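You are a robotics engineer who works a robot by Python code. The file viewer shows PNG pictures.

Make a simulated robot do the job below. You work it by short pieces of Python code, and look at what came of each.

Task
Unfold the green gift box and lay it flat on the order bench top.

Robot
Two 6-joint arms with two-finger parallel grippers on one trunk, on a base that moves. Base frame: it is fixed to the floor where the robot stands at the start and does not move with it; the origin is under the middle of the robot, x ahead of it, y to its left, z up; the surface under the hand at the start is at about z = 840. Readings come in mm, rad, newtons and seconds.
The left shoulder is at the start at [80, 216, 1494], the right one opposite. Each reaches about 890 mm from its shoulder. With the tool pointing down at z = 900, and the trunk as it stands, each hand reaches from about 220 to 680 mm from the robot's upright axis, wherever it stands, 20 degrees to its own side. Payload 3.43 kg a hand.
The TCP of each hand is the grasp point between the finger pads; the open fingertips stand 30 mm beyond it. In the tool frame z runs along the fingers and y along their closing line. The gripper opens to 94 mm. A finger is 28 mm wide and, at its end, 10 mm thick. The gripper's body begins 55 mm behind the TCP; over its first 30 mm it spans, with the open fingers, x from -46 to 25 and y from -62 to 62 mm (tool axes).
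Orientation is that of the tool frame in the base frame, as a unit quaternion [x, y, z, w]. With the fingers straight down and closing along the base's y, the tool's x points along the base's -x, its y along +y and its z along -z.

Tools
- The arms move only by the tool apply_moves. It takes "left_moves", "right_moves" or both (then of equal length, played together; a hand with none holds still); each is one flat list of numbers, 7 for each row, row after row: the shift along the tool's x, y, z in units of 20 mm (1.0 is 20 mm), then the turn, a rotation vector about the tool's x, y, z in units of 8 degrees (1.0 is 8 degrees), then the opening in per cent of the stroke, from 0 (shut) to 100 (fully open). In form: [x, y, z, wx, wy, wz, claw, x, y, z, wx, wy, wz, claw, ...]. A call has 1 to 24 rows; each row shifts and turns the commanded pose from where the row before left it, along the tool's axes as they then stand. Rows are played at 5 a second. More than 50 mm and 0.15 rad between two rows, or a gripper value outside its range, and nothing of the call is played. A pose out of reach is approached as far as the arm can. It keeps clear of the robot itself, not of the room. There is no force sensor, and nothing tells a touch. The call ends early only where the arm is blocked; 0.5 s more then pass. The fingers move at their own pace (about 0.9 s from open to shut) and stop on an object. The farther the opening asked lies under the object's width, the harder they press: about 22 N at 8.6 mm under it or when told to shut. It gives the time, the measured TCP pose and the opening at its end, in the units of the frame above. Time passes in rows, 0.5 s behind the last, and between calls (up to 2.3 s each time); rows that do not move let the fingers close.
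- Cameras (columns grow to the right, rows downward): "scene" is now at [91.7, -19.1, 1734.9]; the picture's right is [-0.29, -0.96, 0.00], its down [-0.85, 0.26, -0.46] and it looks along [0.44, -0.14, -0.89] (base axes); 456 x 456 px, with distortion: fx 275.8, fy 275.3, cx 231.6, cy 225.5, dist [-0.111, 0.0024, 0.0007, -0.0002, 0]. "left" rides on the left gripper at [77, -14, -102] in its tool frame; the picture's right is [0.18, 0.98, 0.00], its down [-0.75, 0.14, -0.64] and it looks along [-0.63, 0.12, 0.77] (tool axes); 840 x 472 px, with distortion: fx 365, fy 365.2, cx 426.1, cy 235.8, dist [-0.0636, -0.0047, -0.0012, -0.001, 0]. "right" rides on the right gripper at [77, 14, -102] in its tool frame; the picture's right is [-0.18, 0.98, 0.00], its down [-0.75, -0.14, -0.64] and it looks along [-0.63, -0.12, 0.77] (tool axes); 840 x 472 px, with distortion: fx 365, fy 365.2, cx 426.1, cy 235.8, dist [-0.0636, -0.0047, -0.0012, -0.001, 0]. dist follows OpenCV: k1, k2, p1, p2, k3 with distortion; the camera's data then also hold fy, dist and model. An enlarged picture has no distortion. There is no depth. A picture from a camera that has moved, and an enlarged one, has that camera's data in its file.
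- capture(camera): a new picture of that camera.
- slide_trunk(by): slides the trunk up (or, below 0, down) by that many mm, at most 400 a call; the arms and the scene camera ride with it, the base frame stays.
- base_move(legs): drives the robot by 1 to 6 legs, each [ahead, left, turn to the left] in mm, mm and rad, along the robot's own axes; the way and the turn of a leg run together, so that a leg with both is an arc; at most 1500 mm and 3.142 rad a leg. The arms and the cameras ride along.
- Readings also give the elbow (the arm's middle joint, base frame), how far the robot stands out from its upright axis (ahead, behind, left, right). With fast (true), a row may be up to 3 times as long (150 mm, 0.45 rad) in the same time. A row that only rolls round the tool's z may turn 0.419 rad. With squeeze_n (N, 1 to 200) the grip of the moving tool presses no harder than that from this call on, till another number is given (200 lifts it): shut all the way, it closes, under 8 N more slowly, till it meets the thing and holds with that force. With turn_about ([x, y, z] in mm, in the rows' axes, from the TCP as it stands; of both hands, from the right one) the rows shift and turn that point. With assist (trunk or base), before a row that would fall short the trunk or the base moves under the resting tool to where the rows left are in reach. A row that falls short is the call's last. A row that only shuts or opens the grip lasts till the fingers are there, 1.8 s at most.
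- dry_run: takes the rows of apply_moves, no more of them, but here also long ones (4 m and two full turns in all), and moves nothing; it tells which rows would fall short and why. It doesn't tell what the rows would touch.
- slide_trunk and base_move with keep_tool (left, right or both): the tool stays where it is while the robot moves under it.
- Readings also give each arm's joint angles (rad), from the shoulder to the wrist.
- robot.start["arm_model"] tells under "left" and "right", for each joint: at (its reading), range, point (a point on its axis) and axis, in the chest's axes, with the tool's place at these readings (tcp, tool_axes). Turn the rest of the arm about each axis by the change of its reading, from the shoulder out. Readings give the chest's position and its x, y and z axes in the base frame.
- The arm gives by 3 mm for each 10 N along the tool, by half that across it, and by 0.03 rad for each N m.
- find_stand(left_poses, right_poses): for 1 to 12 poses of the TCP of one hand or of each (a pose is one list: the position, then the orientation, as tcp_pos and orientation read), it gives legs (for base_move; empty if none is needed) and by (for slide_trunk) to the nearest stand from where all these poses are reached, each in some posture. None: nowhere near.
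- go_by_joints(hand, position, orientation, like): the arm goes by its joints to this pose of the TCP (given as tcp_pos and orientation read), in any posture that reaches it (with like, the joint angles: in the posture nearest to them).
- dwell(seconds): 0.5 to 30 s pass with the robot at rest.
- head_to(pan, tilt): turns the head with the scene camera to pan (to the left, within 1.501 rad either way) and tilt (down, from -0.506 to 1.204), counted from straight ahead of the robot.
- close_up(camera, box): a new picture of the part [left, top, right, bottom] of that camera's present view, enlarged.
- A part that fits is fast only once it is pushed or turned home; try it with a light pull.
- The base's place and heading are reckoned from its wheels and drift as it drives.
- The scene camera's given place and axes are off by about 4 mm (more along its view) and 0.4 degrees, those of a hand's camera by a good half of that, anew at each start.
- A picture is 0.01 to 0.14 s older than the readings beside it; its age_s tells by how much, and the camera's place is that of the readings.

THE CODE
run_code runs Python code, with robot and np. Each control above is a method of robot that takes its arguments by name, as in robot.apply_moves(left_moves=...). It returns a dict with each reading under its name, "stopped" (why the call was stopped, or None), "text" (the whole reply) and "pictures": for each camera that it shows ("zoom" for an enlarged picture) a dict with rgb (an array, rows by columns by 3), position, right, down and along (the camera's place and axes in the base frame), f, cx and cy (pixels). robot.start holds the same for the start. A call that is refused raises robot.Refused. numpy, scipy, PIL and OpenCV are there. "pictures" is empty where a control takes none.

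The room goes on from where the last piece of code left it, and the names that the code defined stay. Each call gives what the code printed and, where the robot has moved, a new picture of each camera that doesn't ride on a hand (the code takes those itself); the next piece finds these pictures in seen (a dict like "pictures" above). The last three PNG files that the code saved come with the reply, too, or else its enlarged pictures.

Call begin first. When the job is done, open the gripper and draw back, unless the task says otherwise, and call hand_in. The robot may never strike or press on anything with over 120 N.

Request:
begin()

```text
The code runs in /workdir/runs/start0.
clock: 0.0
left_tcp_pos: [586.3, -48.2, 1123.0]
left_orientation: [0.0, 1.0, 0.0, -0.001]
left_width: 93.9
left_joint angles: [-0.478, 0.703, 0.0, 1.257, 0.0, -1.962, 0.478]
left_elbow: [313.0, 96.1, 1238.7]
right_tcp_pos: [459.3, -442.7, 1049.4]
right_orientation: [0.001, 1.0, 0.0, 0.0]
right_width: 93.9
right_joint angles: [0.541, 0.286, 0.0, 1.714, 0.0, -2.0, -0.541]
right_elbow: [199.4, -287.1, 1158.3]
trunk travel left (down, up): [-825.0, 15.0]
robot x, y, heading: [2.6, -0.4, -0.002]
stands out: [638.0, 332.0, 310.0, 505.0]
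chest position: [0.1, -0.1, 1492.5]
chest axes: [[1.0, 0.0, -0.0003], [0.0, 1.0, 0.0001], [0.0003, -0.0001, 1.0]]
head pan, tilt: [-0.298, 1.094]
at 0 s; pictures: scene
```

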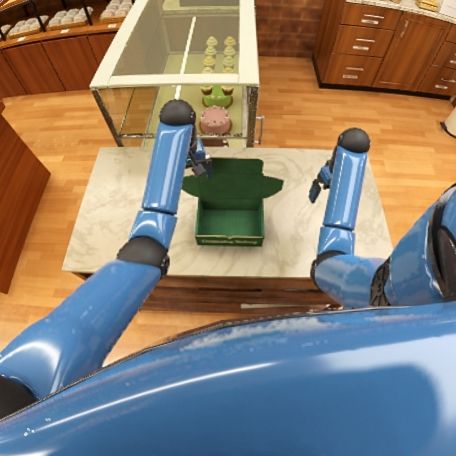

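```python
from PIL import Image
import cv2, json
print(robot.start.keys())
print(robot.start["arm_model"])
z=robot.close_up(camera="scene", box=[170,140,300,270])
Image.fromarray(z["pictures"]["zoom"]["rgb"]).save("z.png")
print({k:v for k,v in z["pictures"]["zoom"].items() if k!='rgb'}, z["pictures"]["zoom"]["rgb"].shape)
l=robot.capture(camera="left"); r=robot.capture(camera="right")
Image.fromarray(l["pictures"]["left"]["rgb"]).save("l.png")
Image.fromarray(r["pictures"]["right"]["rgb"]).save("r.png")
print({k:v for k,v in l["pictures"]["left"].items() if k!='rgb'})
print(l.keys())
```

```text
dict_keys(['stopped', 'text', 'clock', 'left_tcp_pos', 'left_orientation', 'left_width', 'left_joint angles', 'left_elbow', 'right_tcp_pos', 'right_orientation', 'right_width', 'right_joint angles', 'right_elbow', 'trunk travel left (down, up)', 'robot x, y, heading', 'stands out', 'chest position', 'chest axes', 'head pan, tilt', 'pictures', 'arm_model'])
{'left': {'at': [-0.47874, 0.70407, 0.0, 1.25734, -0.00017, -1.9614, 0.47839], 'range': [[-1.8675, 1.8675], [-1.15192, 2.16421], [0.0, 0.0], [0.03491, 2.56563], [-2.86234, 2.86234], [-2.00713, 2.00713], [-3.00197, 3.00197]], 'point': [[79.6, 215.8, 102.1], [79.6, 215.8, 0.2], [142.1, 183.4, -82.6], [313.0, 94.7, -252.0], [408.9, 44.9, -247.5], [586.1, -47.0, -165.2], [586.1, -47.0, -235.2]], 'axis': [[-0.0003, 0.0001, 1.0], [-0.4606, -0.8876, 0.0], [0.0, 0.0, 0.0], [-0.4606, -0.8876, 0.0], [-0.8206, 0.4259, -0.3811], [-0.4606, -0.8876, -0.0002], [-0.0004, 0.0, 1.0]], 'slides': [False, False, False, False, False, False, False], 'tcp': [586.2, -47.0, -370.2], 'tool_axes': [[-1.0, 0.0002, -0.0004], [0.0002, 1.0, 0.0], [0.0004, 0.0, -1.0]]}, 'right': {'at': [0.54088, 0.28623, 0.0, 1.71426, 0.0, -2.00032, -0.54105], 'range': [[-1.8675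, 1.8675], [-1.15192, 2.16421], [0.0, 0.0], [0.03491, 2.56563], [-2.86234, 2.86234], [-2.00713, 2.00713], [-3.00197, 3.00197]], 'point': [[79.6, -215.5, 102.1], [79.6, -215.5, 0.3], [106.0, -231.3, -104.0], [197.8, -286.5, -337.0], [290.2, -342.0, -328.2], [458.5, -443.1, -238.2], [458.5, -443.1, -308.2]], 'axis': [[0.0003, -0.0001, -1.0], [-0.515, -0.8572, 0.0], [0.0, 0.0, 0.0], [-0.515, -0.8572, 0.0], [0.7792, -0.4681, 0.4168], [-0.515, -0.8572, 0.0], [0.0004, -0.0002, -1.0]], 'slides': [False, False, False, False, False, False, False], 'tcp': [458.6, -443.1, -443.2], 'tool_axes': [[-1.0, 0.0, -0.0004], [0.0, 1.0, -0.0002], [0.0004, -0.0002, -1.0]]}}
{'position': array([  91.7,  -19.1, 1734.9]), 'right': array([-0.2947, -0.9556,  0.    ]), 'down': array([-0.8493,  0.2619, -0.4583]), 'along': array([ 0.4379, -0.135 , -0.8888]), 'f': 949.6, 'cx': 215.7, 'cy': 300.8, 'age_s': 0.026} (456, 456, 3)
{'position': array([ 508.8,  -62.7, 1225.2]), 'right': array([-1.827e-01,  9.831e-01,  5.000e-04]), 'down': array([0.7546, 0.1399, 0.641 ]), 'along': array([ 0.6303,  0.1175, -0.7675]), 'f': 365.0, 'cx': 426.1, 'cy': 235.8, 'fy': 365.2, 'dist': array([-0.0636, -0.0047, -0.0012, -0.001 ,  0.    ]), 'model': 'radial', 'age_s': 0.049}
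dict_keys(['stopped', 'text', 'taken', 'pictures'])
at 0 s; pictures: z.png, l.png, r.png
```

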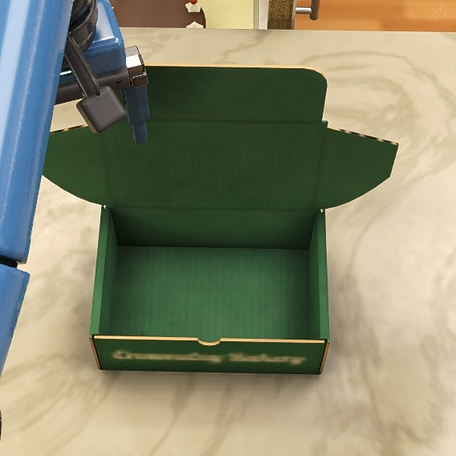

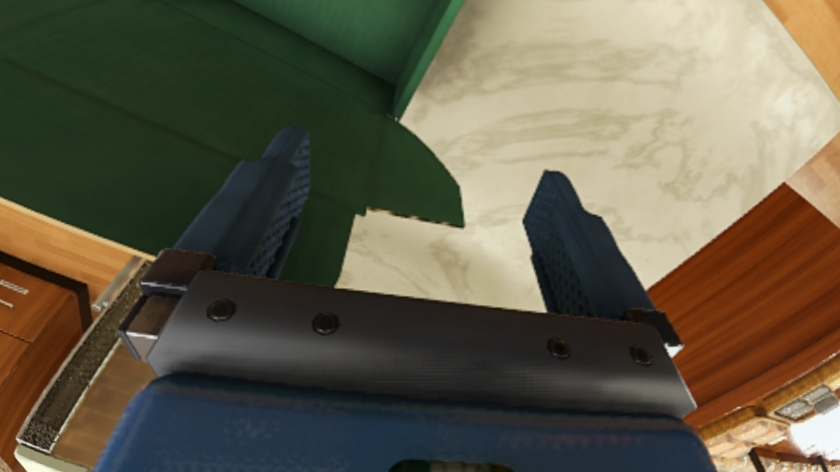

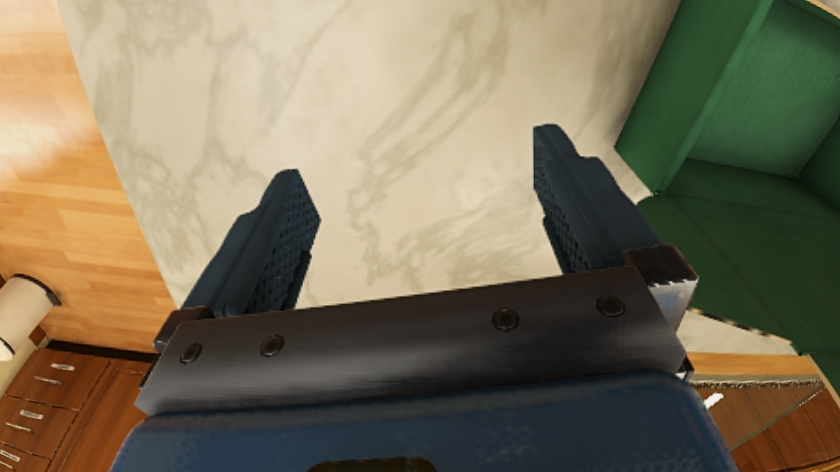

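```python
from scipy.spatial.transform import Rotation as Rot
np.set_printoptions(precision=3, suppress=True, linewidth=150)
def ray(p,u,v):
    if 'dist' in p and p.get('dist') is not None:
        K=np.array([[p['f'],0,p['cx']],[0,p.get('fy',p['f']),p['cy']],[0,0,1]])
        xy=cv2.undistortPointsIter(np.array([[[u,v]]],float),K,np.array(p['dist'],float),None,None,(3,100,1e-9))[0,0]
    else:
        xy=[(u-p['cx'])/p['f'],(v-p['cy'])/p['f']]
    d=np.array(p['right'])*xy[0]+np.array(p['down'])*xy[1]+np.array(p['along'])
    return np.array(p['position'],float),d/np.linalg.norm(d)
def onz(p,u,v,z):
    o,d=ray(p,u,v); return o+d*(z-o[2])/d[2]
def proj(p,X):
    X=np.atleast_2d(np.array(X,float))-p['position']
    c=np.stack([X@p['right'],X@p['down'],X@p['along']],1)
    x=c[:,0]/c[:,2]; y=c[:,1]/c[:,2]
    if p.get('dist') is not None:
        k1,k2,p1,p2,k3=p['dist']; r2=x*x+y*y; f=1+k1*r2+k2*r2*r2+k3*r2**3
        x,y=x*f+2*p1*x*y+p2*(r2+2*x*x), y*f+p1*(r2+2*y*y)+2*p2*x*y
    return np.stack([p['f']*x+p['cx'],p.get('fy',p['f'])*y+p['cy']],1)
def tri(*obs):
    A=np.zeros((3,3));b=np.zeros(3);rs=[]
    for p,u,v in obs:
        o,d=ray(p,u,v);M=np.eye(3)-np.outer(d,d);A+=M;b+=M@o;rs.append((o,M))
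    X=np.linalg.solve(A,b)
    return X,[float(np.linalg.norm(M@(X-o))) for o,M in rs]
Z0=z["pictures"]["zoom"]; S0=robot.start["pictures"]["scene"]; L0=l["pictures"]["left"]; R0=r["pictures"]["right"]
for n,uv in dict(fl=(99,369),fr=(322,374),bl=(118,246),br=(309,249)).items(): print(n,onz(Z0,*uv,840))
for n,uv in dict(fl=(62,270),bl=(101,148),br=(366,150),fr=(392,255),f=(250,277)).items(): print('bench',n,onz(S0,*uv,840))
print(tri((Z0,103,207),(L0,398,119)))
print(tri((Z0,325,210),(R0,655,195)))
print(tri((Z0,51,131),(L0,464,226)))
print(tri((Z0,327,125),(R0,793,342)))
z=robot.close_up(camera="scene", box=[190,185,270,265])
Image.fromarray(z["pictures"]["zoom"]["rgb"]).resize((912,912),Image.LANCZOS).save("z.png")
Image.fromarray(S0["rgb"]).resize((1100,1100),Image.LANCZOS).save("s.png")
```

```text
fl [492.802 -17.889 840.   ]
fr [ 420.407 -233.869  840.   ]
bl [628.454 -72.852 840.   ]
br [ 563.365 -271.031  840.   ]
bench fl [540.149 468.812 840.   ]
bench bl [1076.856  286.649  840.   ]
bench br [ 718.447 -838.109  840.   ]
bench fr [ 248.03  -672.233  840.   ]
bench f [ 329.116 -156.644  840.   ]
(array([642.109, -64.937, 901.435]), [1.087361444050566, 1.0873614440505206])
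(array([ 563.761, -280.96 ,  919.027]), [3.16705760813696, 3.1670576081371324])
(array([ 593.282,  -31.314, 1108.153]), [2.961524991921516, 2.96152499192136])
(array([ 566.316, -269.355, 1056.71 ]), [1.5597355537753237, 1.5597355537750566])
at 0 s; pictures: z.png, s.png
```

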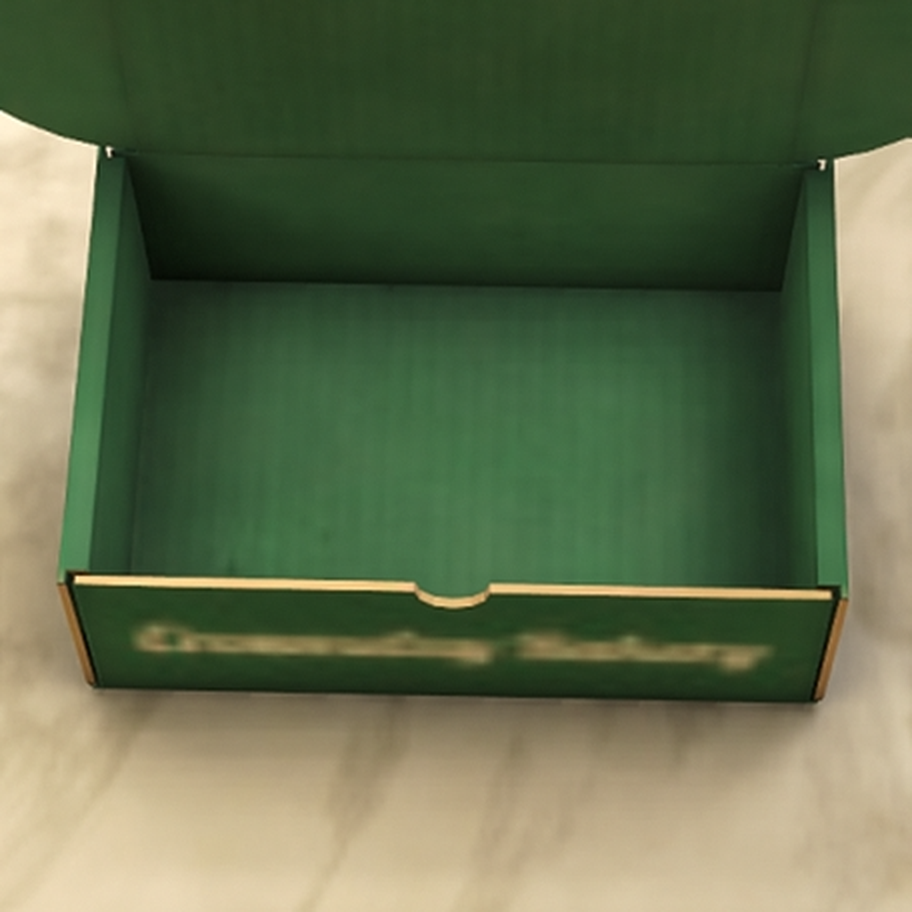

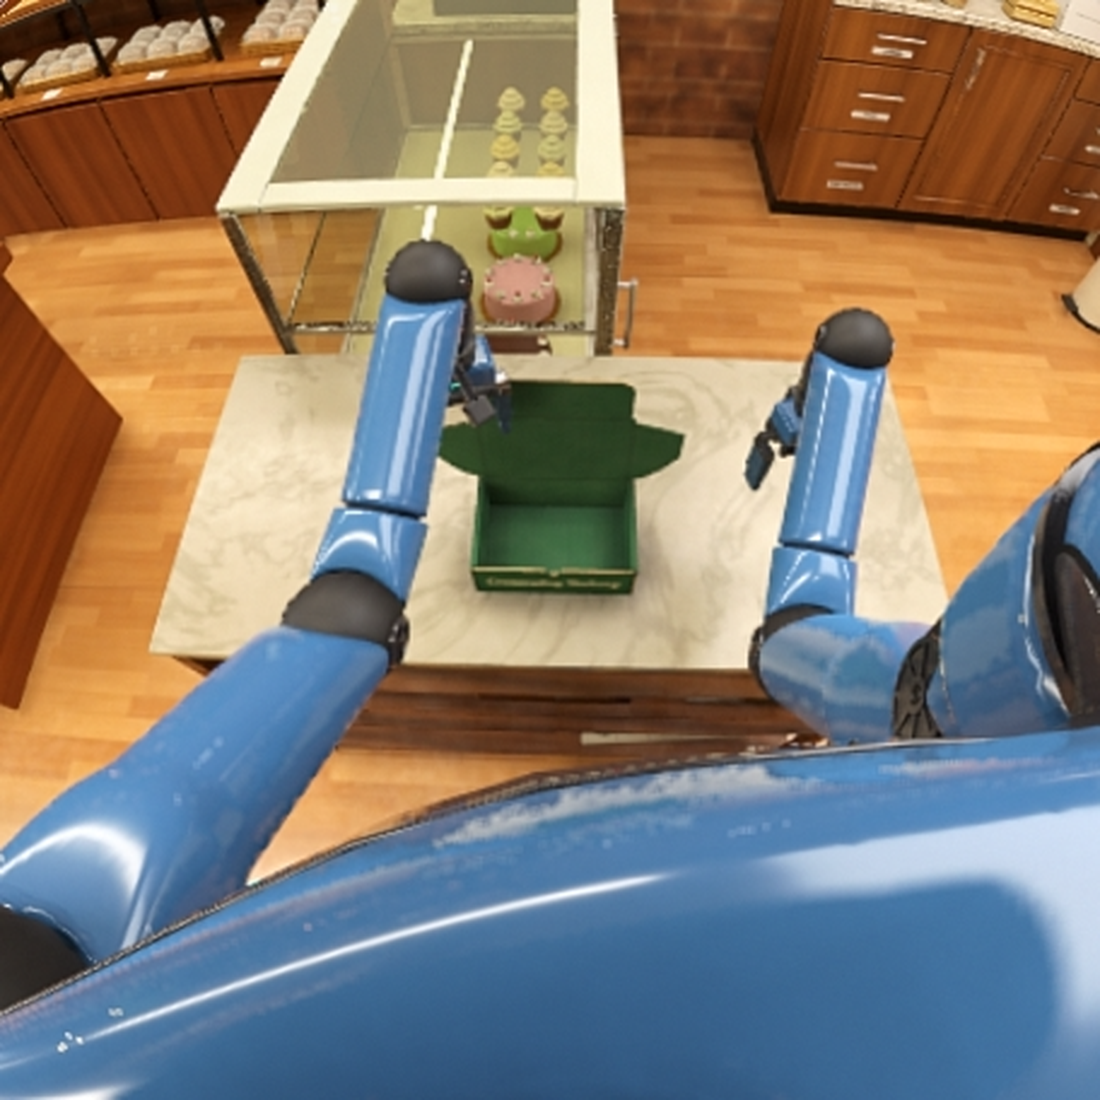

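```python
ST=dict(robot.start)
CMD={}
def upd(res,reset=False):
    for k,v in res.items():
        if k not in('pictures',): ST[k]=v
    if res.get('stopped'): print("STOPPED:",res['stopped'])
    return res
def meas(h):
    return np.array(ST[h+'_tcp_pos'],float), Rot.from_quat(ST[h+'_orientation'])
OPEN={'left':100.,'right':100.}
def sync(h=None):
    for k in ([h] if h else ['left','right']): CMD[k]=meas(k)
sync()
def interp(p0,R0,p1,R1,n):
    dr=(R0.inv()*R1).as_rotvec()
    return [(p0+(p1-p0)*(i/n),R0*Rot.from_rotvec(dr*i/n)) for i in range(1,n+1)]
def nsteps(p0,R0,p1,R1,step,astep):
    return max(1,int(np.ceil(np.linalg.norm(p1-p0)/step-1e-6)),int(np.ceil((R0.inv()*R1).magnitude()/astep-1e-6)))
def rows_of(p,R,poses,ops):
    rows=[]
    for (q,Q),o in zip(poses,ops):
        rows.append(list(R.inv().apply(q-p)/20)+list(np.degrees((R.inv()*Q).as_rotvec())/8)+[float(o)])
        p,R=q,Q
    return rows
def play(seq,**kw):
    # seq: {hand:[(pos,Rot,open),...]}
    n=len(next(iter(seq.values()))); res=None
    for i in range(0,n,24):
        a={}
        for h,s in seq.items():
            ch=s[i:i+24]
            rows=rows_of(*CMD[h],[(c[0],c[1]) for c in ch],[c[2] for c in ch])
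            a[h+'_moves']=[float(x) for r_ in rows for x in r_]
        res=upd(robot.apply_moves(**a,**kw))
        for h,s in seq.items():
            ch=s[i:i+24]; CMD[h]=(ch[-1][0],ch[-1][1]); OPEN[h]=ch[-1][2]
        if res.get('stopped') or 'short' in res['text']:
            print(res['text']); sync(); return res
    return res
def go(step=30,astep=0.12,quiet=False,kw={},**hs):
    # hs: hand=[(pos,Rot,open),...] waypoints (None keeps)
    hs={h:(w if isinstance(w,list) else [w]) for h,w in hs.items()}
    m=max(len(w) for w in hs.values())
    cur={h:(CMD[h][0],CMD[h][1],OPEN[h]) for h in hs}; seq={h:[] for h in hs}
    for i in range(m):
        tg={}
        for h,w in hs.items():
            t=w[i] if i<len(w) else (None,None,None)
            tg[h]=(cur[h][0] if t[0] is None else np.array(t[0],float),cur[h][1] if t[1] is None else t[1],cur[h][2] if t[2] is None else t[2])
        n=max(nsteps(cur[h][0],cur[h][1],tg[h][0],tg[h][1],step,astep) for h in hs)
        for h in hs:
            seq[h]+=[(p,R,tg[h][2]) for p,R in interp(cur[h][0],cur[h][1],tg[h][0],tg[h][1],n)]
        cur=tg
    res=play(seq,**kw)
    if not quiet:
        for h in hs: rep(h)
    return res
def rep(h):
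    p,R=meas(h); print(h,p,'err',p-CMD[h][0],'rot err',(R*CMD[h][1].inv()).as_rotvec(),'w',ST[h+'_width'],'q',ST[h+'_joint angles'])
def cap(c,fn=None):
    p=robot.capture(camera=c)['pictures'][c]
    if fn: Image.fromarray(p['rgb']).save(fn)
    return p
def zoom(c,box,fn=None,size=None):
    p=robot.close_up(camera=c,box=[int(b) for b in box])['pictures']['zoom']
    if fn:
        im=Image.fromarray(p['rgb'])
        if size: im=im.resize((im.width*size,im.height*size),Image.LANCZOS)
        im.save(fn)
    return p
res=go(left=([480,230,1130],None,None), right=([480,-260,1130],None,None))
print(res['text'])
res=upd(robot.base_move(legs=[[0,0,-0.315]])); sync()
print(res['text'])
res=upd(robot.head_to(pan=0,tilt=1.05))
```

```text
clock: 1.2
left_tcp_pos: [578.3, -20.5, 1121.7]
left_orientation: [0.0, 1.0, 0.0, -0.001]
left_width: 93.9
left_joint angles: [-0.443, 0.642, 0.0, 1.368, 0.0, -2.011, 0.443]
left_elbow: [303.2, 110.6, 1225.4]
right_tcp_pos: [460.0, -434.7, 1052.7]
right_orientation: [0.001, 1.0, 0.0, 0.0]
right_width: 93.9
right_joint angles: [0.522, 0.281, 0.0, 1.731, 0.0, -2.012, -0.522]
right_elbow: [198.6, -283.4, 1158.7]
right hand out of reach, approached as far as the arm can: row 1 (row 1: joint 5 at its end (1 is at the shoulder); short by 11.0 mm and 0.0 rad)
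left joints allow a turn about the tool's z of: [0.0, 0.0]
right joints allow a turn about the tool's z of: [3.491, -2.443]
trunk travel left (down, up): [-825.0, 15.0]
robot x, y, heading: [2.6, -0.5, -0.002]
stands out: [629.0, 332.0, 309.0, 497.0]
chest position: [0.1, -0.2, 1492.5]
chest axes: [[1.0, -0.0001, -0.0003], [0.0001, 1.0, 0.0001], [0.0003, -0.0001, 1.0]]
head pan, tilt: [-0.298, 1.094]
left [ 578.3  -20.5 1121.7] err [0. 0. 0.] rot err [0. 0. 0.] w 93.9 q [-0.443, 0.642, 0.0, 1.368, 0.0, -2.011, 0.443]
right [ 460.  -434.7 1052.7] err [0. 0. 0.] rot err [0. 0. 0.] w 93.9 q [0.522, 0.281, 0.0, 1.731, 0.0, -2.012, -0.522]
clock: 1.2
left_tcp_pos: [578.3, -20.5, 1121.7]
left_orientation: [0.0, 1.0, 0.0, -0.001]
left_width: 93.9
left_joint angles: [-0.443, 0.642, 0.0, 1.368, 0.0, -2.011, 0.443]
left_elbow: [303.2, 110.6, 1225.4]
right_tcp_pos: [460.0, -434.7, 1052.7]
right_orientation: [0.001, 1.0, 0.0, 0.0]
right_width: 93.9
right_joint angles: [0.522, 0.281, 0.0, 1.731, 0.0, -2.012, -0.522]
right_elbow: [198.6, -283.4, 1158.7]
right hand out of reach, approached as far as the arm can: row 1 (row 1: joint 5 at its end (1 is at the shoulder); short by 11.0 mm and 0.0 rad)
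left joints allow a turn about the tool's z of: [0.0, 0.0]
right joints allow a turn about the tool's z of: [3.491, -2.443]
trunk travel left (down, up): [-825.0, 15.0]
robot x, y, heading: [2.6, -0.5, -0.002]
stands out: [629.0, 332.0, 309.0, 497.0]
chest position: [0.1, -0.2, 1492.5]
chest axes: [[1.0, -0.0001, -0.0003], [0.0001, 1.0, 0.0001], [0.0003, -0.0001, 1.0]]
head pan, tilt: [-0.298, 1.094]
clock: 2.8
left_tcp_pos: [543.7, -194.9, 1122.0]
left_orientation: [0.156, 0.988, -0.001, 0.0]
left_width: 93.9
left_joint angles: [-0.443, 0.642, 0.0, 1.368, 0.0, -2.011, 0.443]
left_elbow: [322.9, 12.1, 1228.4]
right_tcp_pos: [305.9, -554.9, 1052.7]
right_orientation: [0.155, 0.988, 0.0, 0.001]
right_width: 93.9
right_joint angles: [0.522, 0.281, 0.0, 1.731, 0.0, -2.012, -0.522]
right_elbow: [102.9, -329.1, 1153.6]
trunk travel left (down, up): [-825.0, 15.0]
robot x, y, heading: [1.4, -1.1, -0.311]
stands out: [630.0, 369.0, 356.0, 496.0]
chest position: [0.5, 0.5, 1492.9]
chest axes: [[0.9518, -0.3066, -0.0006], [0.3066, 0.9518, -0.0007], [0.0008, 0.0005, 1.0]]
head pan, tilt: [-0.298, 1.094]
at 4 s; pictures: scene
```

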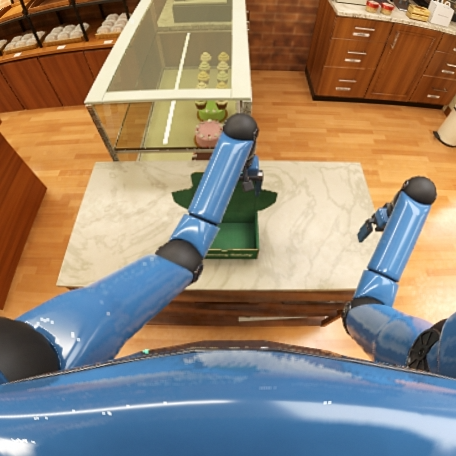

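```python
YAW=-0.32
RW=Rot.from_euler('z',YAW)   # W->base
def toW(p): return RW.inv().apply(np.array(p,float))
def meas(h):
    return toW(ST[h+'_tcp_pos']), RW.inv()*Rot.from_quat(ST[h+'_orientation'])
def camW(p):
    q=dict(p)
    for k in('position','right','down','along'): q[k]=toW(p[k])
    return q
def cap(c,fn=None,flip=False):
    p=camW(robot.capture(camera=c)['pictures'][c])
    if fn: Image.fromarray(p['rgb']).save(fn)
    return p
def zoom(c,box,fn=None,size=None):
    p=camW(robot.close_up(camera=c,box=[int(b) for b in box])['pictures']['zoom'])
    if fn:
        im=Image.fromarray(p['rgb'])
        if size: im=im.resize((im.width*size,im.height*size),Image.LANCZOS)
        im.save(fn)
    return p
sync()
AM=robot.start['arm_model']
def fk(h,q,all=False):
    m=AM[h]; R=Rot.identity(); t=np.zeros(3); pts=[]
    for i in range(7):
        a=np.array(m['axis'][i]); p=np.array(m['point'][i])
        pts.append(R.apply(p)+t)
        if np.linalg.norm(a)<.5: continue
        r=Rot.from_rotvec(a/np.linalg.norm(a)*(q[i]-m['at'][i]))
        t=R.apply(p-r.apply(p))+t; R=R*r
    C=Rot.from_matrix(np.array(ST['chest axes']).T); c=np.array(ST['chest position'])
    P=toW(C.apply(R.apply(m['tcp'])+t)+c); Q=RW.inv()*C*R*Rot.from_matrix(np.array(m['tool_axes']).T)
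    if all: return P,Q,[toW(C.apply(x)+c) for x in pts]
    return P,Q
from scipy.optimize import least_squares
def ik(h,p,R,q0=None,dz=0):
    q0=np.array(ST[h+'_joint angles'] if q0 is None else q0,float); idx=[0,1,3,4,5,6]
    rg=np.array(AM[h]['range'])[idx]
    def f(x):
        q=np.zeros(7);q[idx]=x;P,Q=fk(h,q)
        return np.r_[P+[0,0,dz]-p,200*(Q*R.inv()).as_rotvec()]
    s=least_squares(f,np.clip(q0[idx],rg[:,0]+1e-3,rg[:,1]-1e-3),bounds=(rg[:,0],rg[:,1]))
    q=np.zeros(7);q[idx]=s.x
    return q,np.linalg.norm(s.fun)
def ori(zdir,xhint):
    z=np.array(zdir,float);z/=np.linalg.norm(z);x=np.array(xhint,float);x-=z*(x@z);x/=np.linalg.norm(x)
    return Rot.from_matrix(np.stack([x,np.cross(z,x),z],1))
DOWN=ori([0,0,-1],[-1,0,0])
for h in('left','right'): print(meas(h)[0],fk(h,ST[h+'_joint angles'])[0],meas(h)[1].as_quat(),fk(h,ST[h+'_joint angles'])[1].as_quat())
Z0w=camW(Z0);S0w=camW(S0)
for n,uv in dict(fl=(99,369),fr=(322,374),bl=(118,246),br=(309,249)).items(): print(n,onz(Z0w,*uv,840))
for n,uv in dict(fl=(62,270),bl=(101,148),br=(366,150),fr=(392,255),f=(250,277)).items(): print('bench',n,onz(S0w,*uv,840))
print(ik('left',[560,260,1080],DOWN))
print(ik('right',[560,-260,1080],DOWN))
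```

```text
[ 576.995  -15.272 1121.   ] [ 576.912  -15.007 1121.64 ] [-0.004  1.    -0.001  0.   ] [-0.004  1.     0.    -0.   ]
[ 464.388 -429.84  1052.3  ] [ 464.517 -430.666 1052.435] [-0.004  1.     0.     0.001] [-0.004  1.    -0.    -0.   ]
fl [473.412 138.038 840.   ]
fr [472.632 -89.75  840.   ]
bl [619.468 128.537 840.   ]
br [620.024 -80.056 840.   ]
bench fl [365.256 614.925 840.   ]
bench bl [932.019 610.841 840.   ]
bench br [ 945.616 -569.563  840.   ]
bench fr [ 446.901 -560.085  840.   ]
bench f [361.683 -45.163 840.   ]
(array([ 0.082,  0.415,  0.   ,  1.609, -0.   , -2.007, -0.091]), np.float64(4.5899045319723655))
(array([ 0.102,  0.403,  0.   ,  1.625,  0.   , -2.007, -0.094]), np.float64(5.778371875842663))
at 4 s; pictures: none, as the robot has not moved
```

```python
RL=ori([0,0,-1],[0,1,0])   # camera on +y side, looks to -y
RR=ori([0,0,-1],[0,-1,0])
print(ik('left',[530,150,1040],RL), ik('right',[530,-300,1020],RR))
go(left=[([570,100,1090],None,None),([540,170,1040],RL,None)], right=[([500,-400,1030],None,None),([540,-260,1020],RR,None)])
L1=cap('left','l.png');R1=cap('right','r.png')
Z1=zoom('scene',[160,150,290,280],'z.png',2)
```

```text
(array([-0.154,  0.317,  0.   ,  1.637, -0.   , -1.955, -1.426]), np.float64(1.1740930137001648e-12)) (array([ 0.196,  0.303,  0.   ,  1.595,  0.   , -1.897, -1.758]), np.float64(5.715323190331122e-13))
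clock: 4.8
left_tcp_pos: [548.3, -177.7, 1115.2]
left_orientation: [0.155, 0.988, -0.001, 0.0]
left_width: 93.9
left_joint angles: [-0.412, 0.613, 0.0, 1.4, 0.0, -2.012, 0.412]
left_elbow: [322.2, 22.2, 1219.5]
left hand out of reach, approached as far as the arm can: row 1 (row 1: joint 5 at its end (1 is at the shoulder); short by 10.0 mm and 0.0 rad)
right_tcp_pos: [316.7, -551.2, 1046.2]
right_orientation: [0.155, 0.988, 0.0, 0.0]
right_width: 93.9
right_joint angles: [0.497, 0.288, 0.0, 1.702, 0.0, -1.99, -0.497]
right_elbow: [106.0, -328.6, 1156.9]
left joints allow a turn about the tool's z of: [3.316, -2.443]
right joints allow a turn about the tool's z of: [3.491, -2.443]
trunk travel left (down, up): [-825.0, 15.0]
robot x, y, heading: [1.3, -1.2, -0.31]
stands out: [629.0, 369.0, 356.0, 489.0]
chest position: [0.4, -0.5, 1493.0]
chest axes: [[0.952, -0.3061, -0.0003], [0.3061, 0.952, 0.0001], [0.0003, -0.0002, 1.0]]
head pan, tilt: [-0.002, 1.052]
left [ 576.364    3.798 1115.2  ] err [0. 0. 0.] rot err [0. 0. 0.] w 93.9 q [-0.412, 0.613, 0.0, 1.4, 0.0, -2.012, 0.412]
right [ 474.012 -423.595 1046.2  ] err [0. 0. 0.] rot err [0. 0. 0.] w 93.9 q [0.497, 0.288, 0.0, 1.702, 0.0, -1.99, -0.497]
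at 5 s; pictures: scene, l.png, r.png, z.png
```

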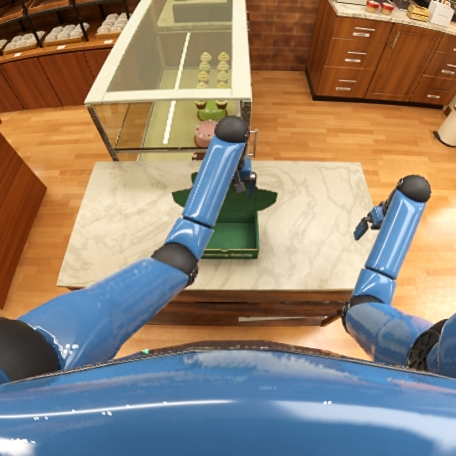

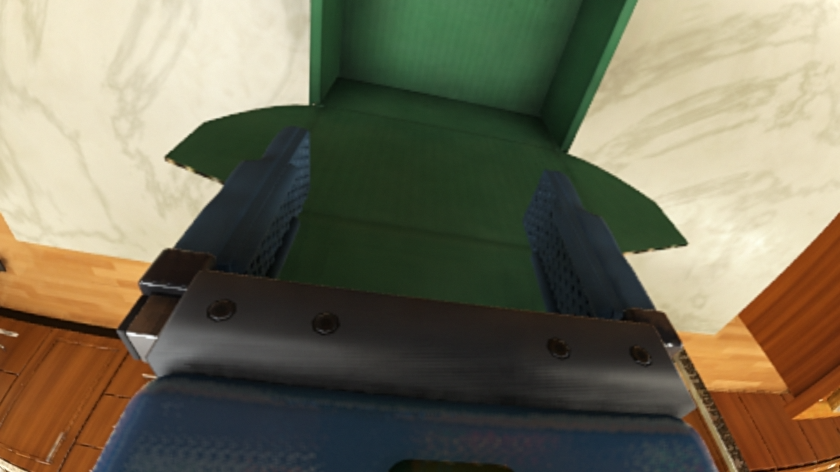

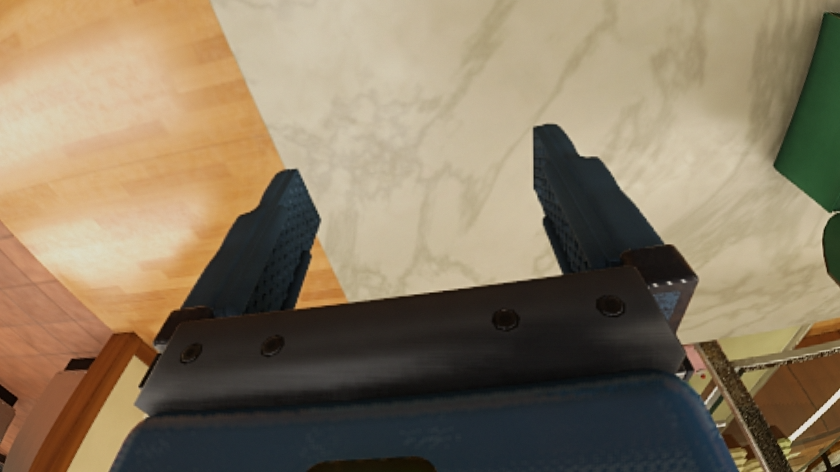

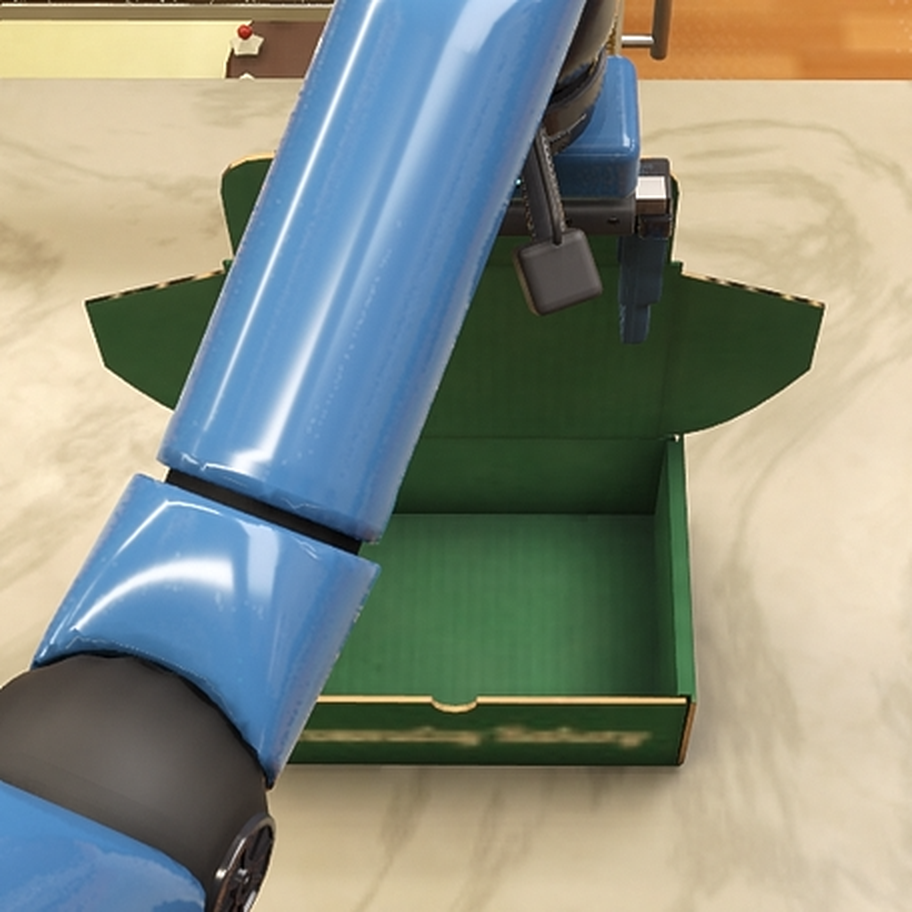

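```python
print(tri((Z1,823/2,305/2),(L1,165,158)))
print(tri((Z1,85/2,301/2),(L1,688,243)))
print(tri((Z1,678/2,436/2),(L1,316,105)))
print(tri((Z1,655/2,514/2),(L1,339,77)))
def check(seq):
    ok=True
    for h,s in seq.items():
        q=ST[h+'_joint angles']
        for i,(p,R,o) in enumerate(s):
            q2,e=ik(h,p,R,q)
            if e>1.0 or np.abs(q2-q).max()>0.7:
                print('CHECK',h,i,p,'err',round(e,1),q2); ok=False; break
            q=q2
    return ok
_play=play
def play(seq,force=False,**kw):
    if not force and not check(seq): raise RuntimeError('unreachable')
    return _play(seq,**kw)
go(left=[([565,30,1060],None,None),([540,170,1030],RL,None)], right=[([500,-400,1020],None,None),([540,-230,1010],RR,None)])
L2=cap('left','l.png');R2=cap('right','r.png')
Z2=zoom('scene',[160,150,290,280],'z.png',2)
```

```text
(array([ 622.031, -142.682, 1031.193]), [1.229479635984908, 1.2294796359849556])
(array([ 620.724,  196.005, 1032.848]), [1.3353259589579591, 1.3353259589578617])
(array([631.111, -86.107, 901.583]), [0.7778446557803496, 0.7778446557803713])
(array([627.049, -79.488, 828.459]), [0.2714659990080011, 0.2714659990079126])
left [ 541.332  169.91  1029.4  ] err [ 1.332 -0.09  -0.6  ] rot err [-0.002  0.001  0.002] w 93.9 q [-0.108, 0.335, 0.0, 1.58, 0.0, -1.916, -1.47]
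right [ 538.454 -227.678 1009.9  ] err [-1.546  2.322 -0.1  ] rot err [-0.004  0.001  0.002] w 93.9 q [0.038, 0.3, 0.0, 1.569, -0.003, -1.869, -1.602]
at 9 s; pictures: scene, l.png, r.png, z.png
```

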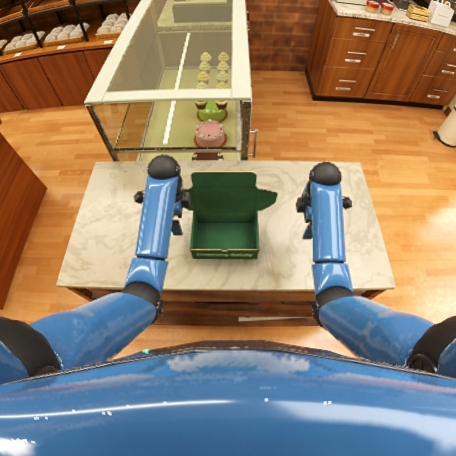

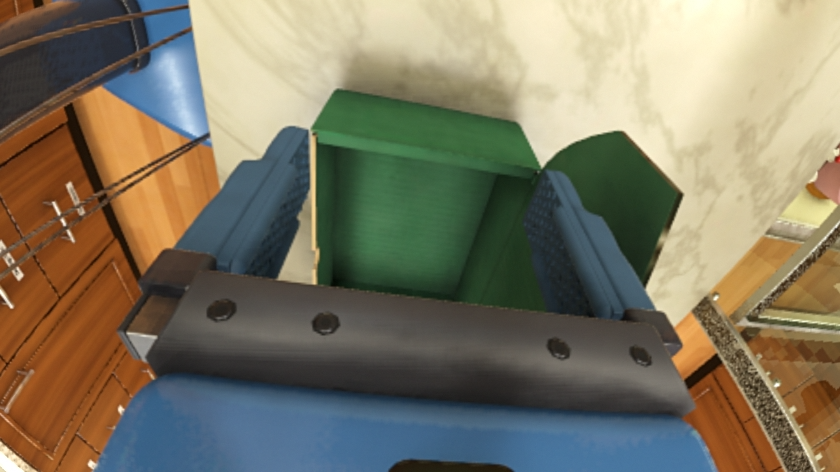

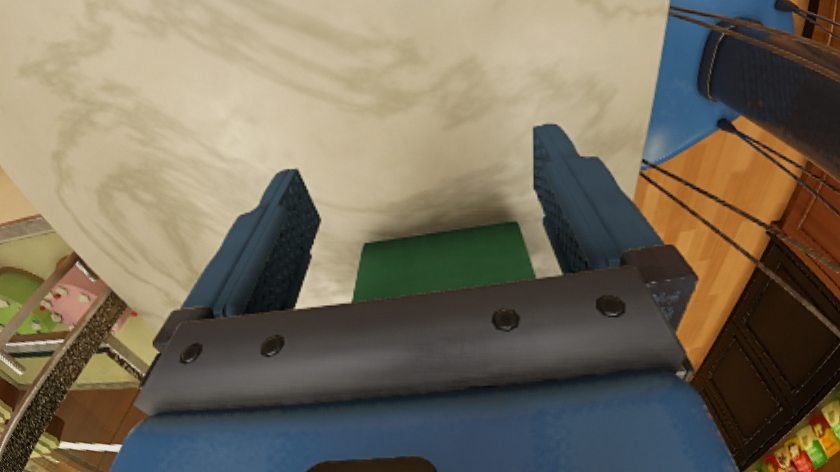

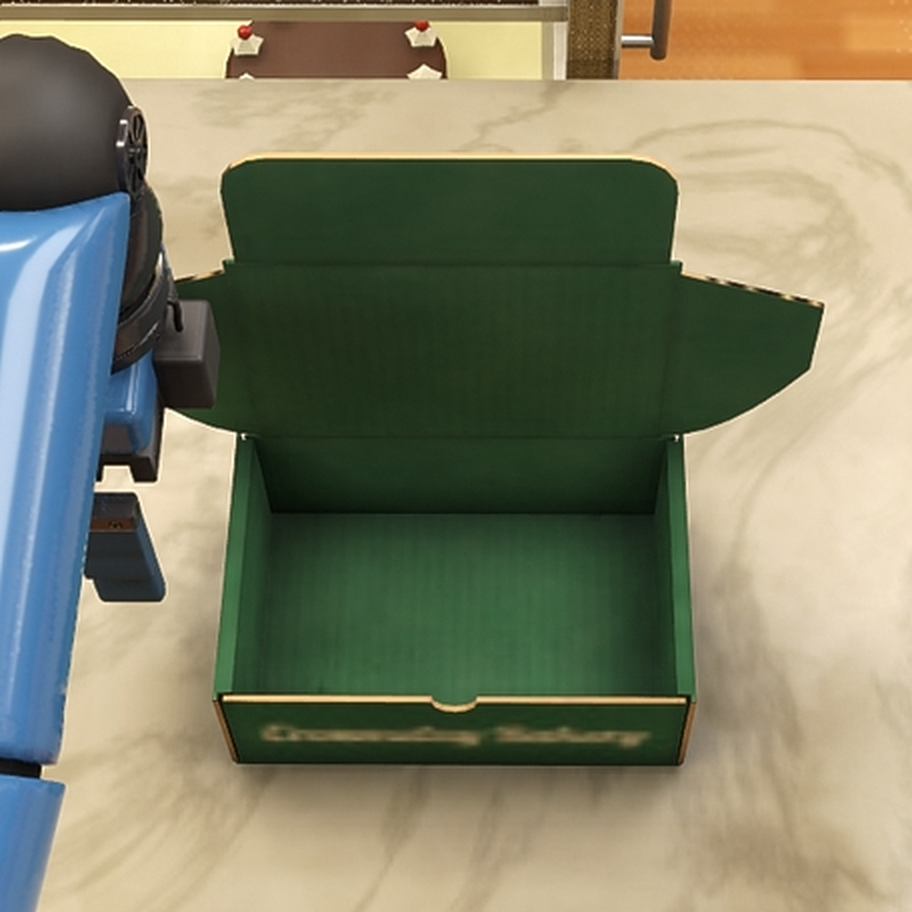

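```python
print('FLb',tri((Z2,238/2,764/2),(L2,337,89)))
print('FLt',tri((Z2,214/2,695/2),(L2,313,129)))
print('BLt',tri((Z2,236/2,434/2),(L2,540,168)))
print('FRb',tri((Z2,684/2,765/2),(R2,517,222)))
print('flapL',tri((Z1,85/2,301/2),(L2,683,195),(L1,688,243)))
print('flapL2',tri((Z1,103/2,365/2),(L2,623,131),(L1,655,203)))
for z_ in (825,):
  print(onz(L2,337,89,z_),onz(L2,517,122,z_),onz(R2,517,222,z_),onz(R2,364,243,z_))
  S=camW(seen['scene'])
  for n,uv in dict(fl=(57,286),bl=(96,162),br=(359,162),fr=(396,288)).items(): print('bench',n,onz(S,*uv,z_))
  print(onz(Z2,228,39,z_))
a=zoom('left',[290,70,570,230],'a.png')
b=zoom('left',[300,200,500,310],'b.png')
```

```text
FLb (array([472.854, 138.975, 836.231]), [1.2267913904068553, 1.2267913904067502])
FLt (array([473.673, 140.627, 917.694]), [1.3826481280524738, 1.382648128052545])
BLt (array([622.904, 140.919, 915.066]), [0.15986778598626095, 0.15986778598612242])
FRb (array([475.97 , -87.048, 841.195]), [3.476946003760486, 3.4769460037604807])
flapL (array([ 622.082,  197.208, 1031.663]), [1.9331913260287048, 1.0074506919240889, 0.9664709241315746])
flapL2 (array([622.318, 197.945, 981.095]), [2.529936432247692, 0.7389002348382919, 1.8022446900293594])
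[470.095 135.931 825.   ] [626.52  136.502 825.   ] [475.88  -71.262 825.   ] [634.692 -72.379 825.   ]
bench fl [365.434 623.839 825.   ]
bench bl [948.447 626.772 825.   ]
bench br [ 955.833 -573.3    825.   ]
bench fr [ 368.153 -577.401  825.   ]
[950.777  36.44  825.   ]
at 9 s; pictures: a.png, b.png
```

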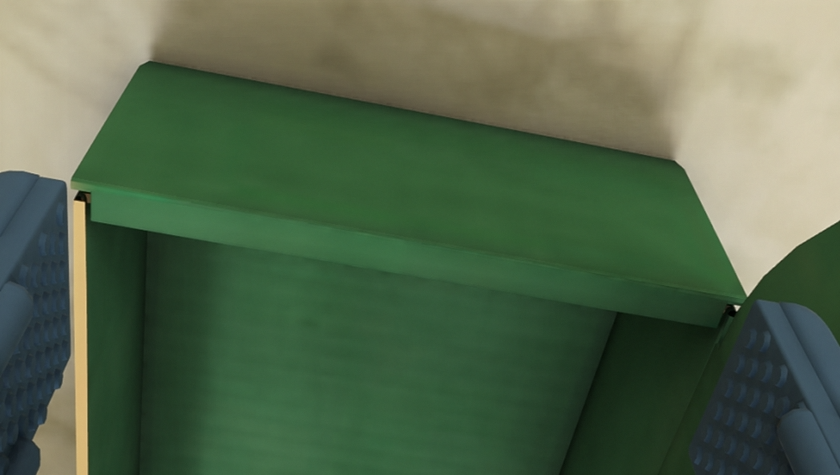

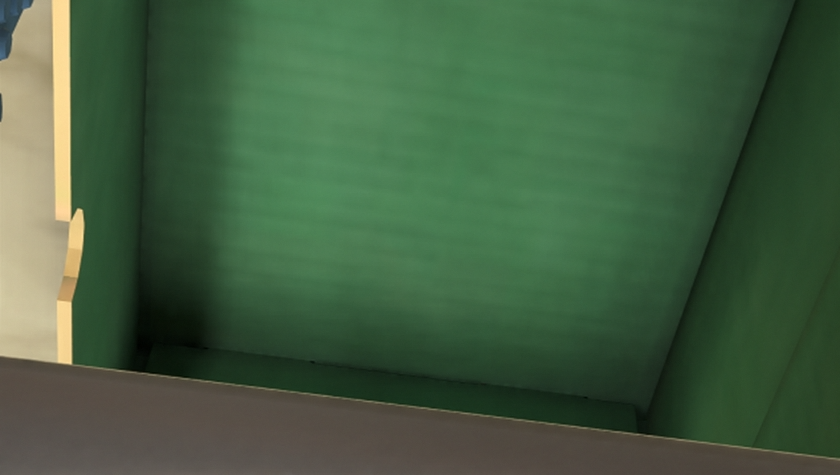

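```python
go(left=([535,60,985],RL,None))
L3=cap('left','l.png')
print(proj(L3,[[476,-78,841],[620,-78,841],[476,-78,917],[620,-78,917]]))
```

```text
left [536.872  60.661 985.9  ] err [1.872 0.661 0.9  ] rot err [0.001 0.002 0.003] w 93.9 q [-0.335, 0.368, 0.0, 1.389, 0.0, -1.761, -1.241]
[[328.651 232.51 ]
 [486.288 255.269]
 [307.429 299.254]
 [498.511 322.558]]
at 10 s; pictures: scene, l.png
```

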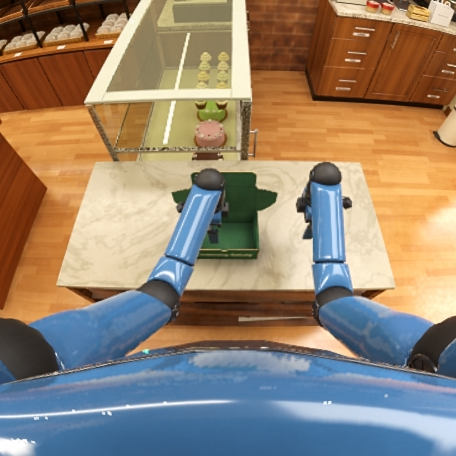

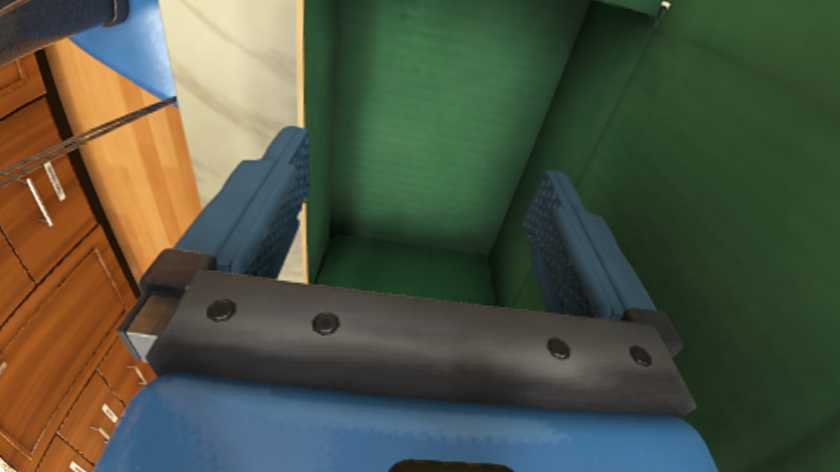

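```python
def zenh(c,box,fn,g=2.0):
    p=zoom(c,box); im=(255*np.clip((p['rgb']/255.*g),0,1)**0.8).astype(np.uint8); Image.fromarray(im).save(fn); return p
a=zenh('left',[300,200,520,320],'a.png')
b=zenh('left',[310,210,410,290],'b.png',2.5)
c=zenh('left',[420,225,520,305],'c.png',2.5)
```

```text
at 10 s; pictures: a.png, b.png, c.png
```

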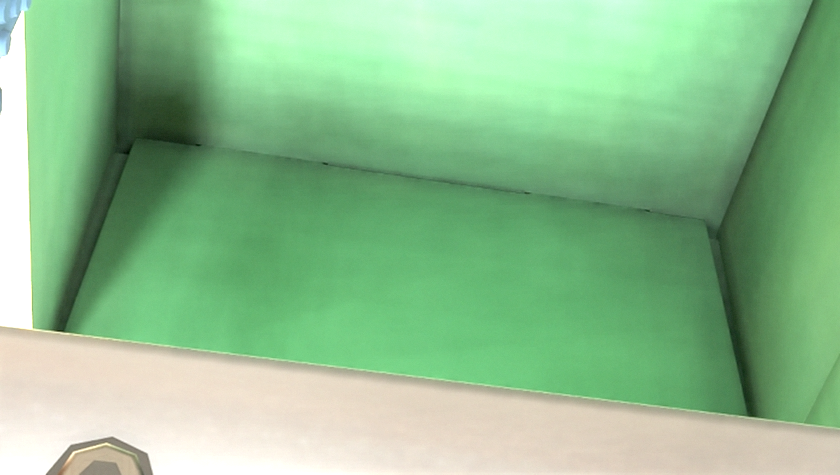

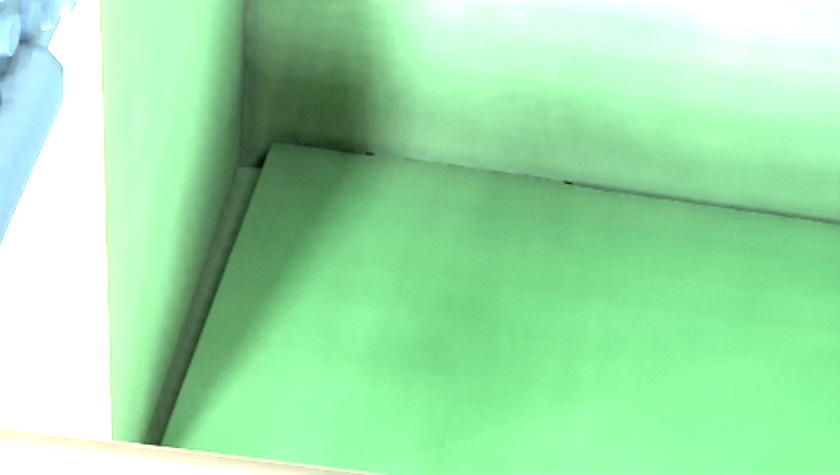

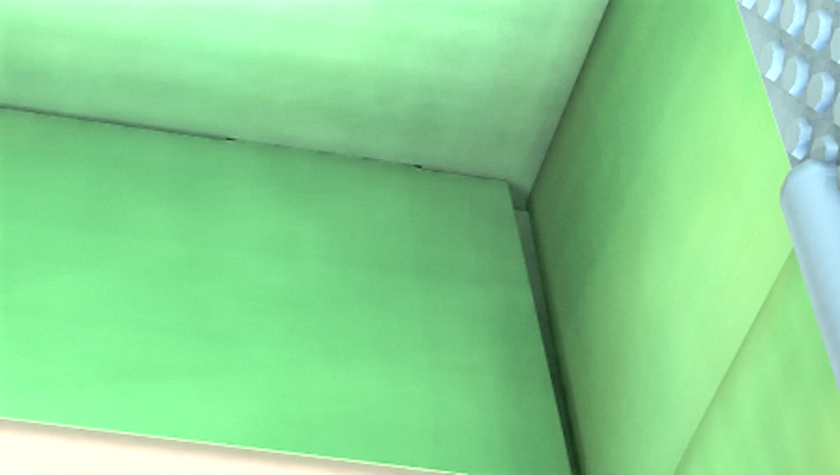

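```python
go(left=([525,200,1000],RL,0),right=([525,-170,1000],RR,0))
Za=zoom('scene',[110,140,220,250],'a.png',2)
Zb=zoom('scene',[255,140,365,250],'b.png',2)
def onx(p,u,v,x):
    o,d=ray(p,u,v); return o+d*(x-o[0])/d[0]
def ony(p,u,v,y):
    o,d=ray(p,u,v); return o+d*(y-o[1])/d[1]
for uv in [(681,262),(225,262),(678,190),(222,190),(450,157),(823,305),(678,436),(240,436)]: print(uv,onx(Z2,uv[0]/2,uv[1]/2,623))
```

```text
left [ 526.333  200.231 1002.1  ] err [1.333 0.231 2.1  ] rot err [-0.001 -0.004  0.002] w 0.0 q [-0.045, 0.269, 0.0, 1.585, 0.0, -1.848, -1.531]
right [ 523.219 -169.307 1003.7  ] err [-1.781  0.693  3.7  ] rot err [ 0.003  0.    -0.001] w 0.2 q [-0.093, 0.26, 0.0, 1.599, 0.003, -1.857, -1.466]
(681, 262) [ 623.     -75.325 1059.344]
(225, 262) [ 623.     128.571 1057.435]
(678, 190) [ 623.     -70.033 1108.661]
(222, 190) [ 623.     123.57  1106.981]
(450, 157) [ 623.      26.135 1128.853]
(823, 305) [ 623.    -143.263 1027.945]
(678, 436) [623.    -85.533 915.3  ]
(240, 436) [623.    139.192 912.744]
at 12 s; pictures: scene, a.png, b.png
```

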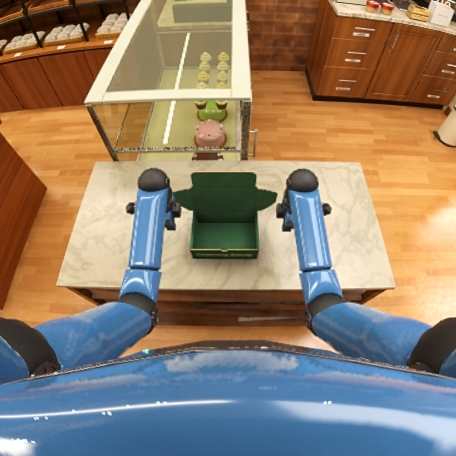

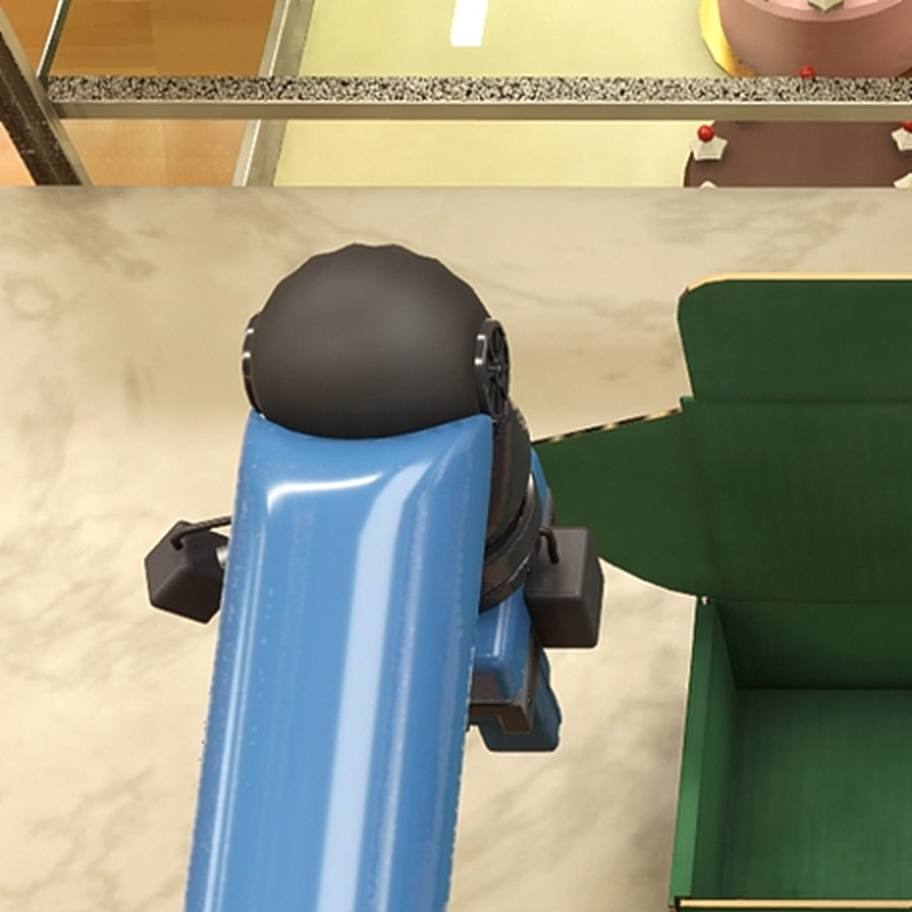

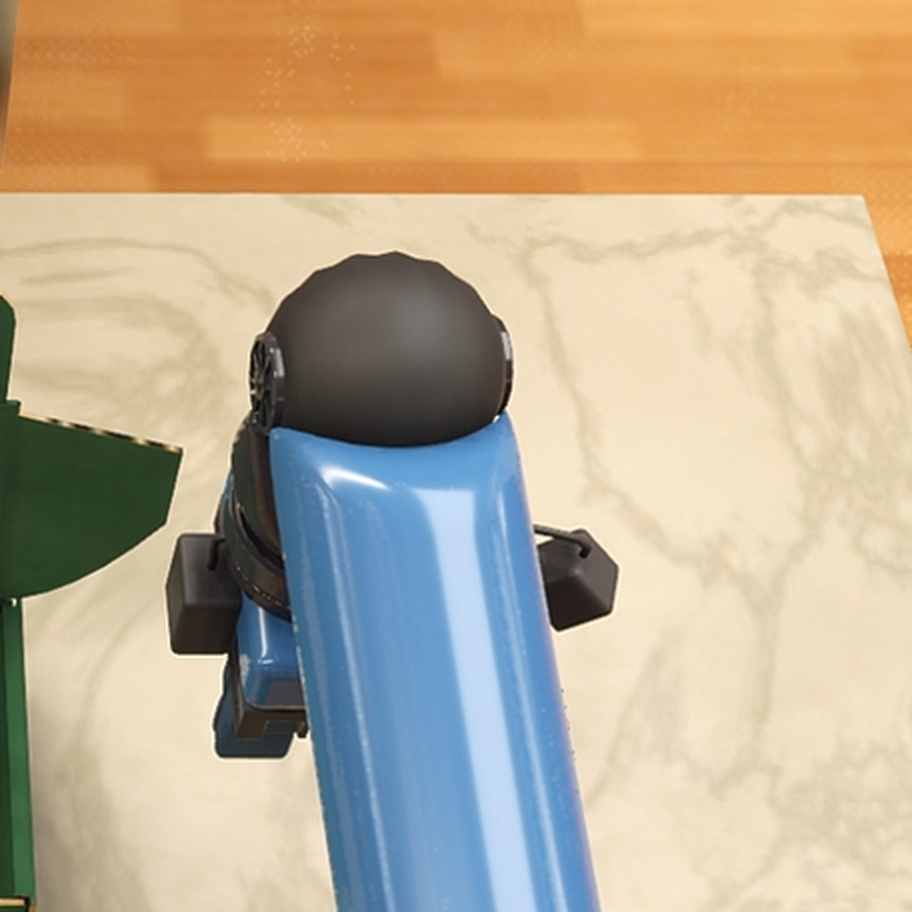

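```python
sync()
go(left=([525,200,882],RL,0))
for z_ in (878,875,872,869,866):
    go(left=([525,200,z_],RL,0))
    if meas('left')[0][2]-z_>3.0: break
```

```text
left [525.193 199.221 881.6  ] err [ 0.193 -0.779 -0.4  ] rot err [-0.001 -0.002  0.002] w 0.0 q [-0.045, 0.278, 0.0, 1.192, 0.0, -1.47, -1.531]
left [524.056 200.109 876.9  ] err [-0.944  0.109 -1.1  ] rot err [-0.002  0.001  0.002] w 0.0 q [-0.045, 0.279, 0.0, 1.176, 0.0, -1.456, -1.531]
left [524.846 199.949 873.2  ] err [-0.154 -0.051 -1.8  ] rot err [-0.001 -0.002  0.002] w 0.0 q [-0.045, 0.279, 0.0, 1.166, 0.0, -1.445, -1.531]
left [525.923 201.149 871.4  ] err [ 0.923  1.149 -0.6  ] rot err [-0.001 -0.002  0.002] w 0.0 q [-0.045, 0.283, 0.0, 1.155, 0.0, -1.435, -1.531]
left [524.058 201.058 869.7  ] err [-0.942  1.058  0.7  ] rot err [-0.002 -0.003  0.002] w 0.0 q [-0.045, 0.284, 0.0, 1.147, 0.0, -1.428, -1.531]
left [524.058 201.058 869.7  ] err [-0.942  1.058  3.7  ] rot err [-0.002 -0.003  0.002] w 0.0 q [-0.045, 0.288, 0.0, 1.138, 0.0, -1.424, -1.532]
at 16 s; pictures: scene
```

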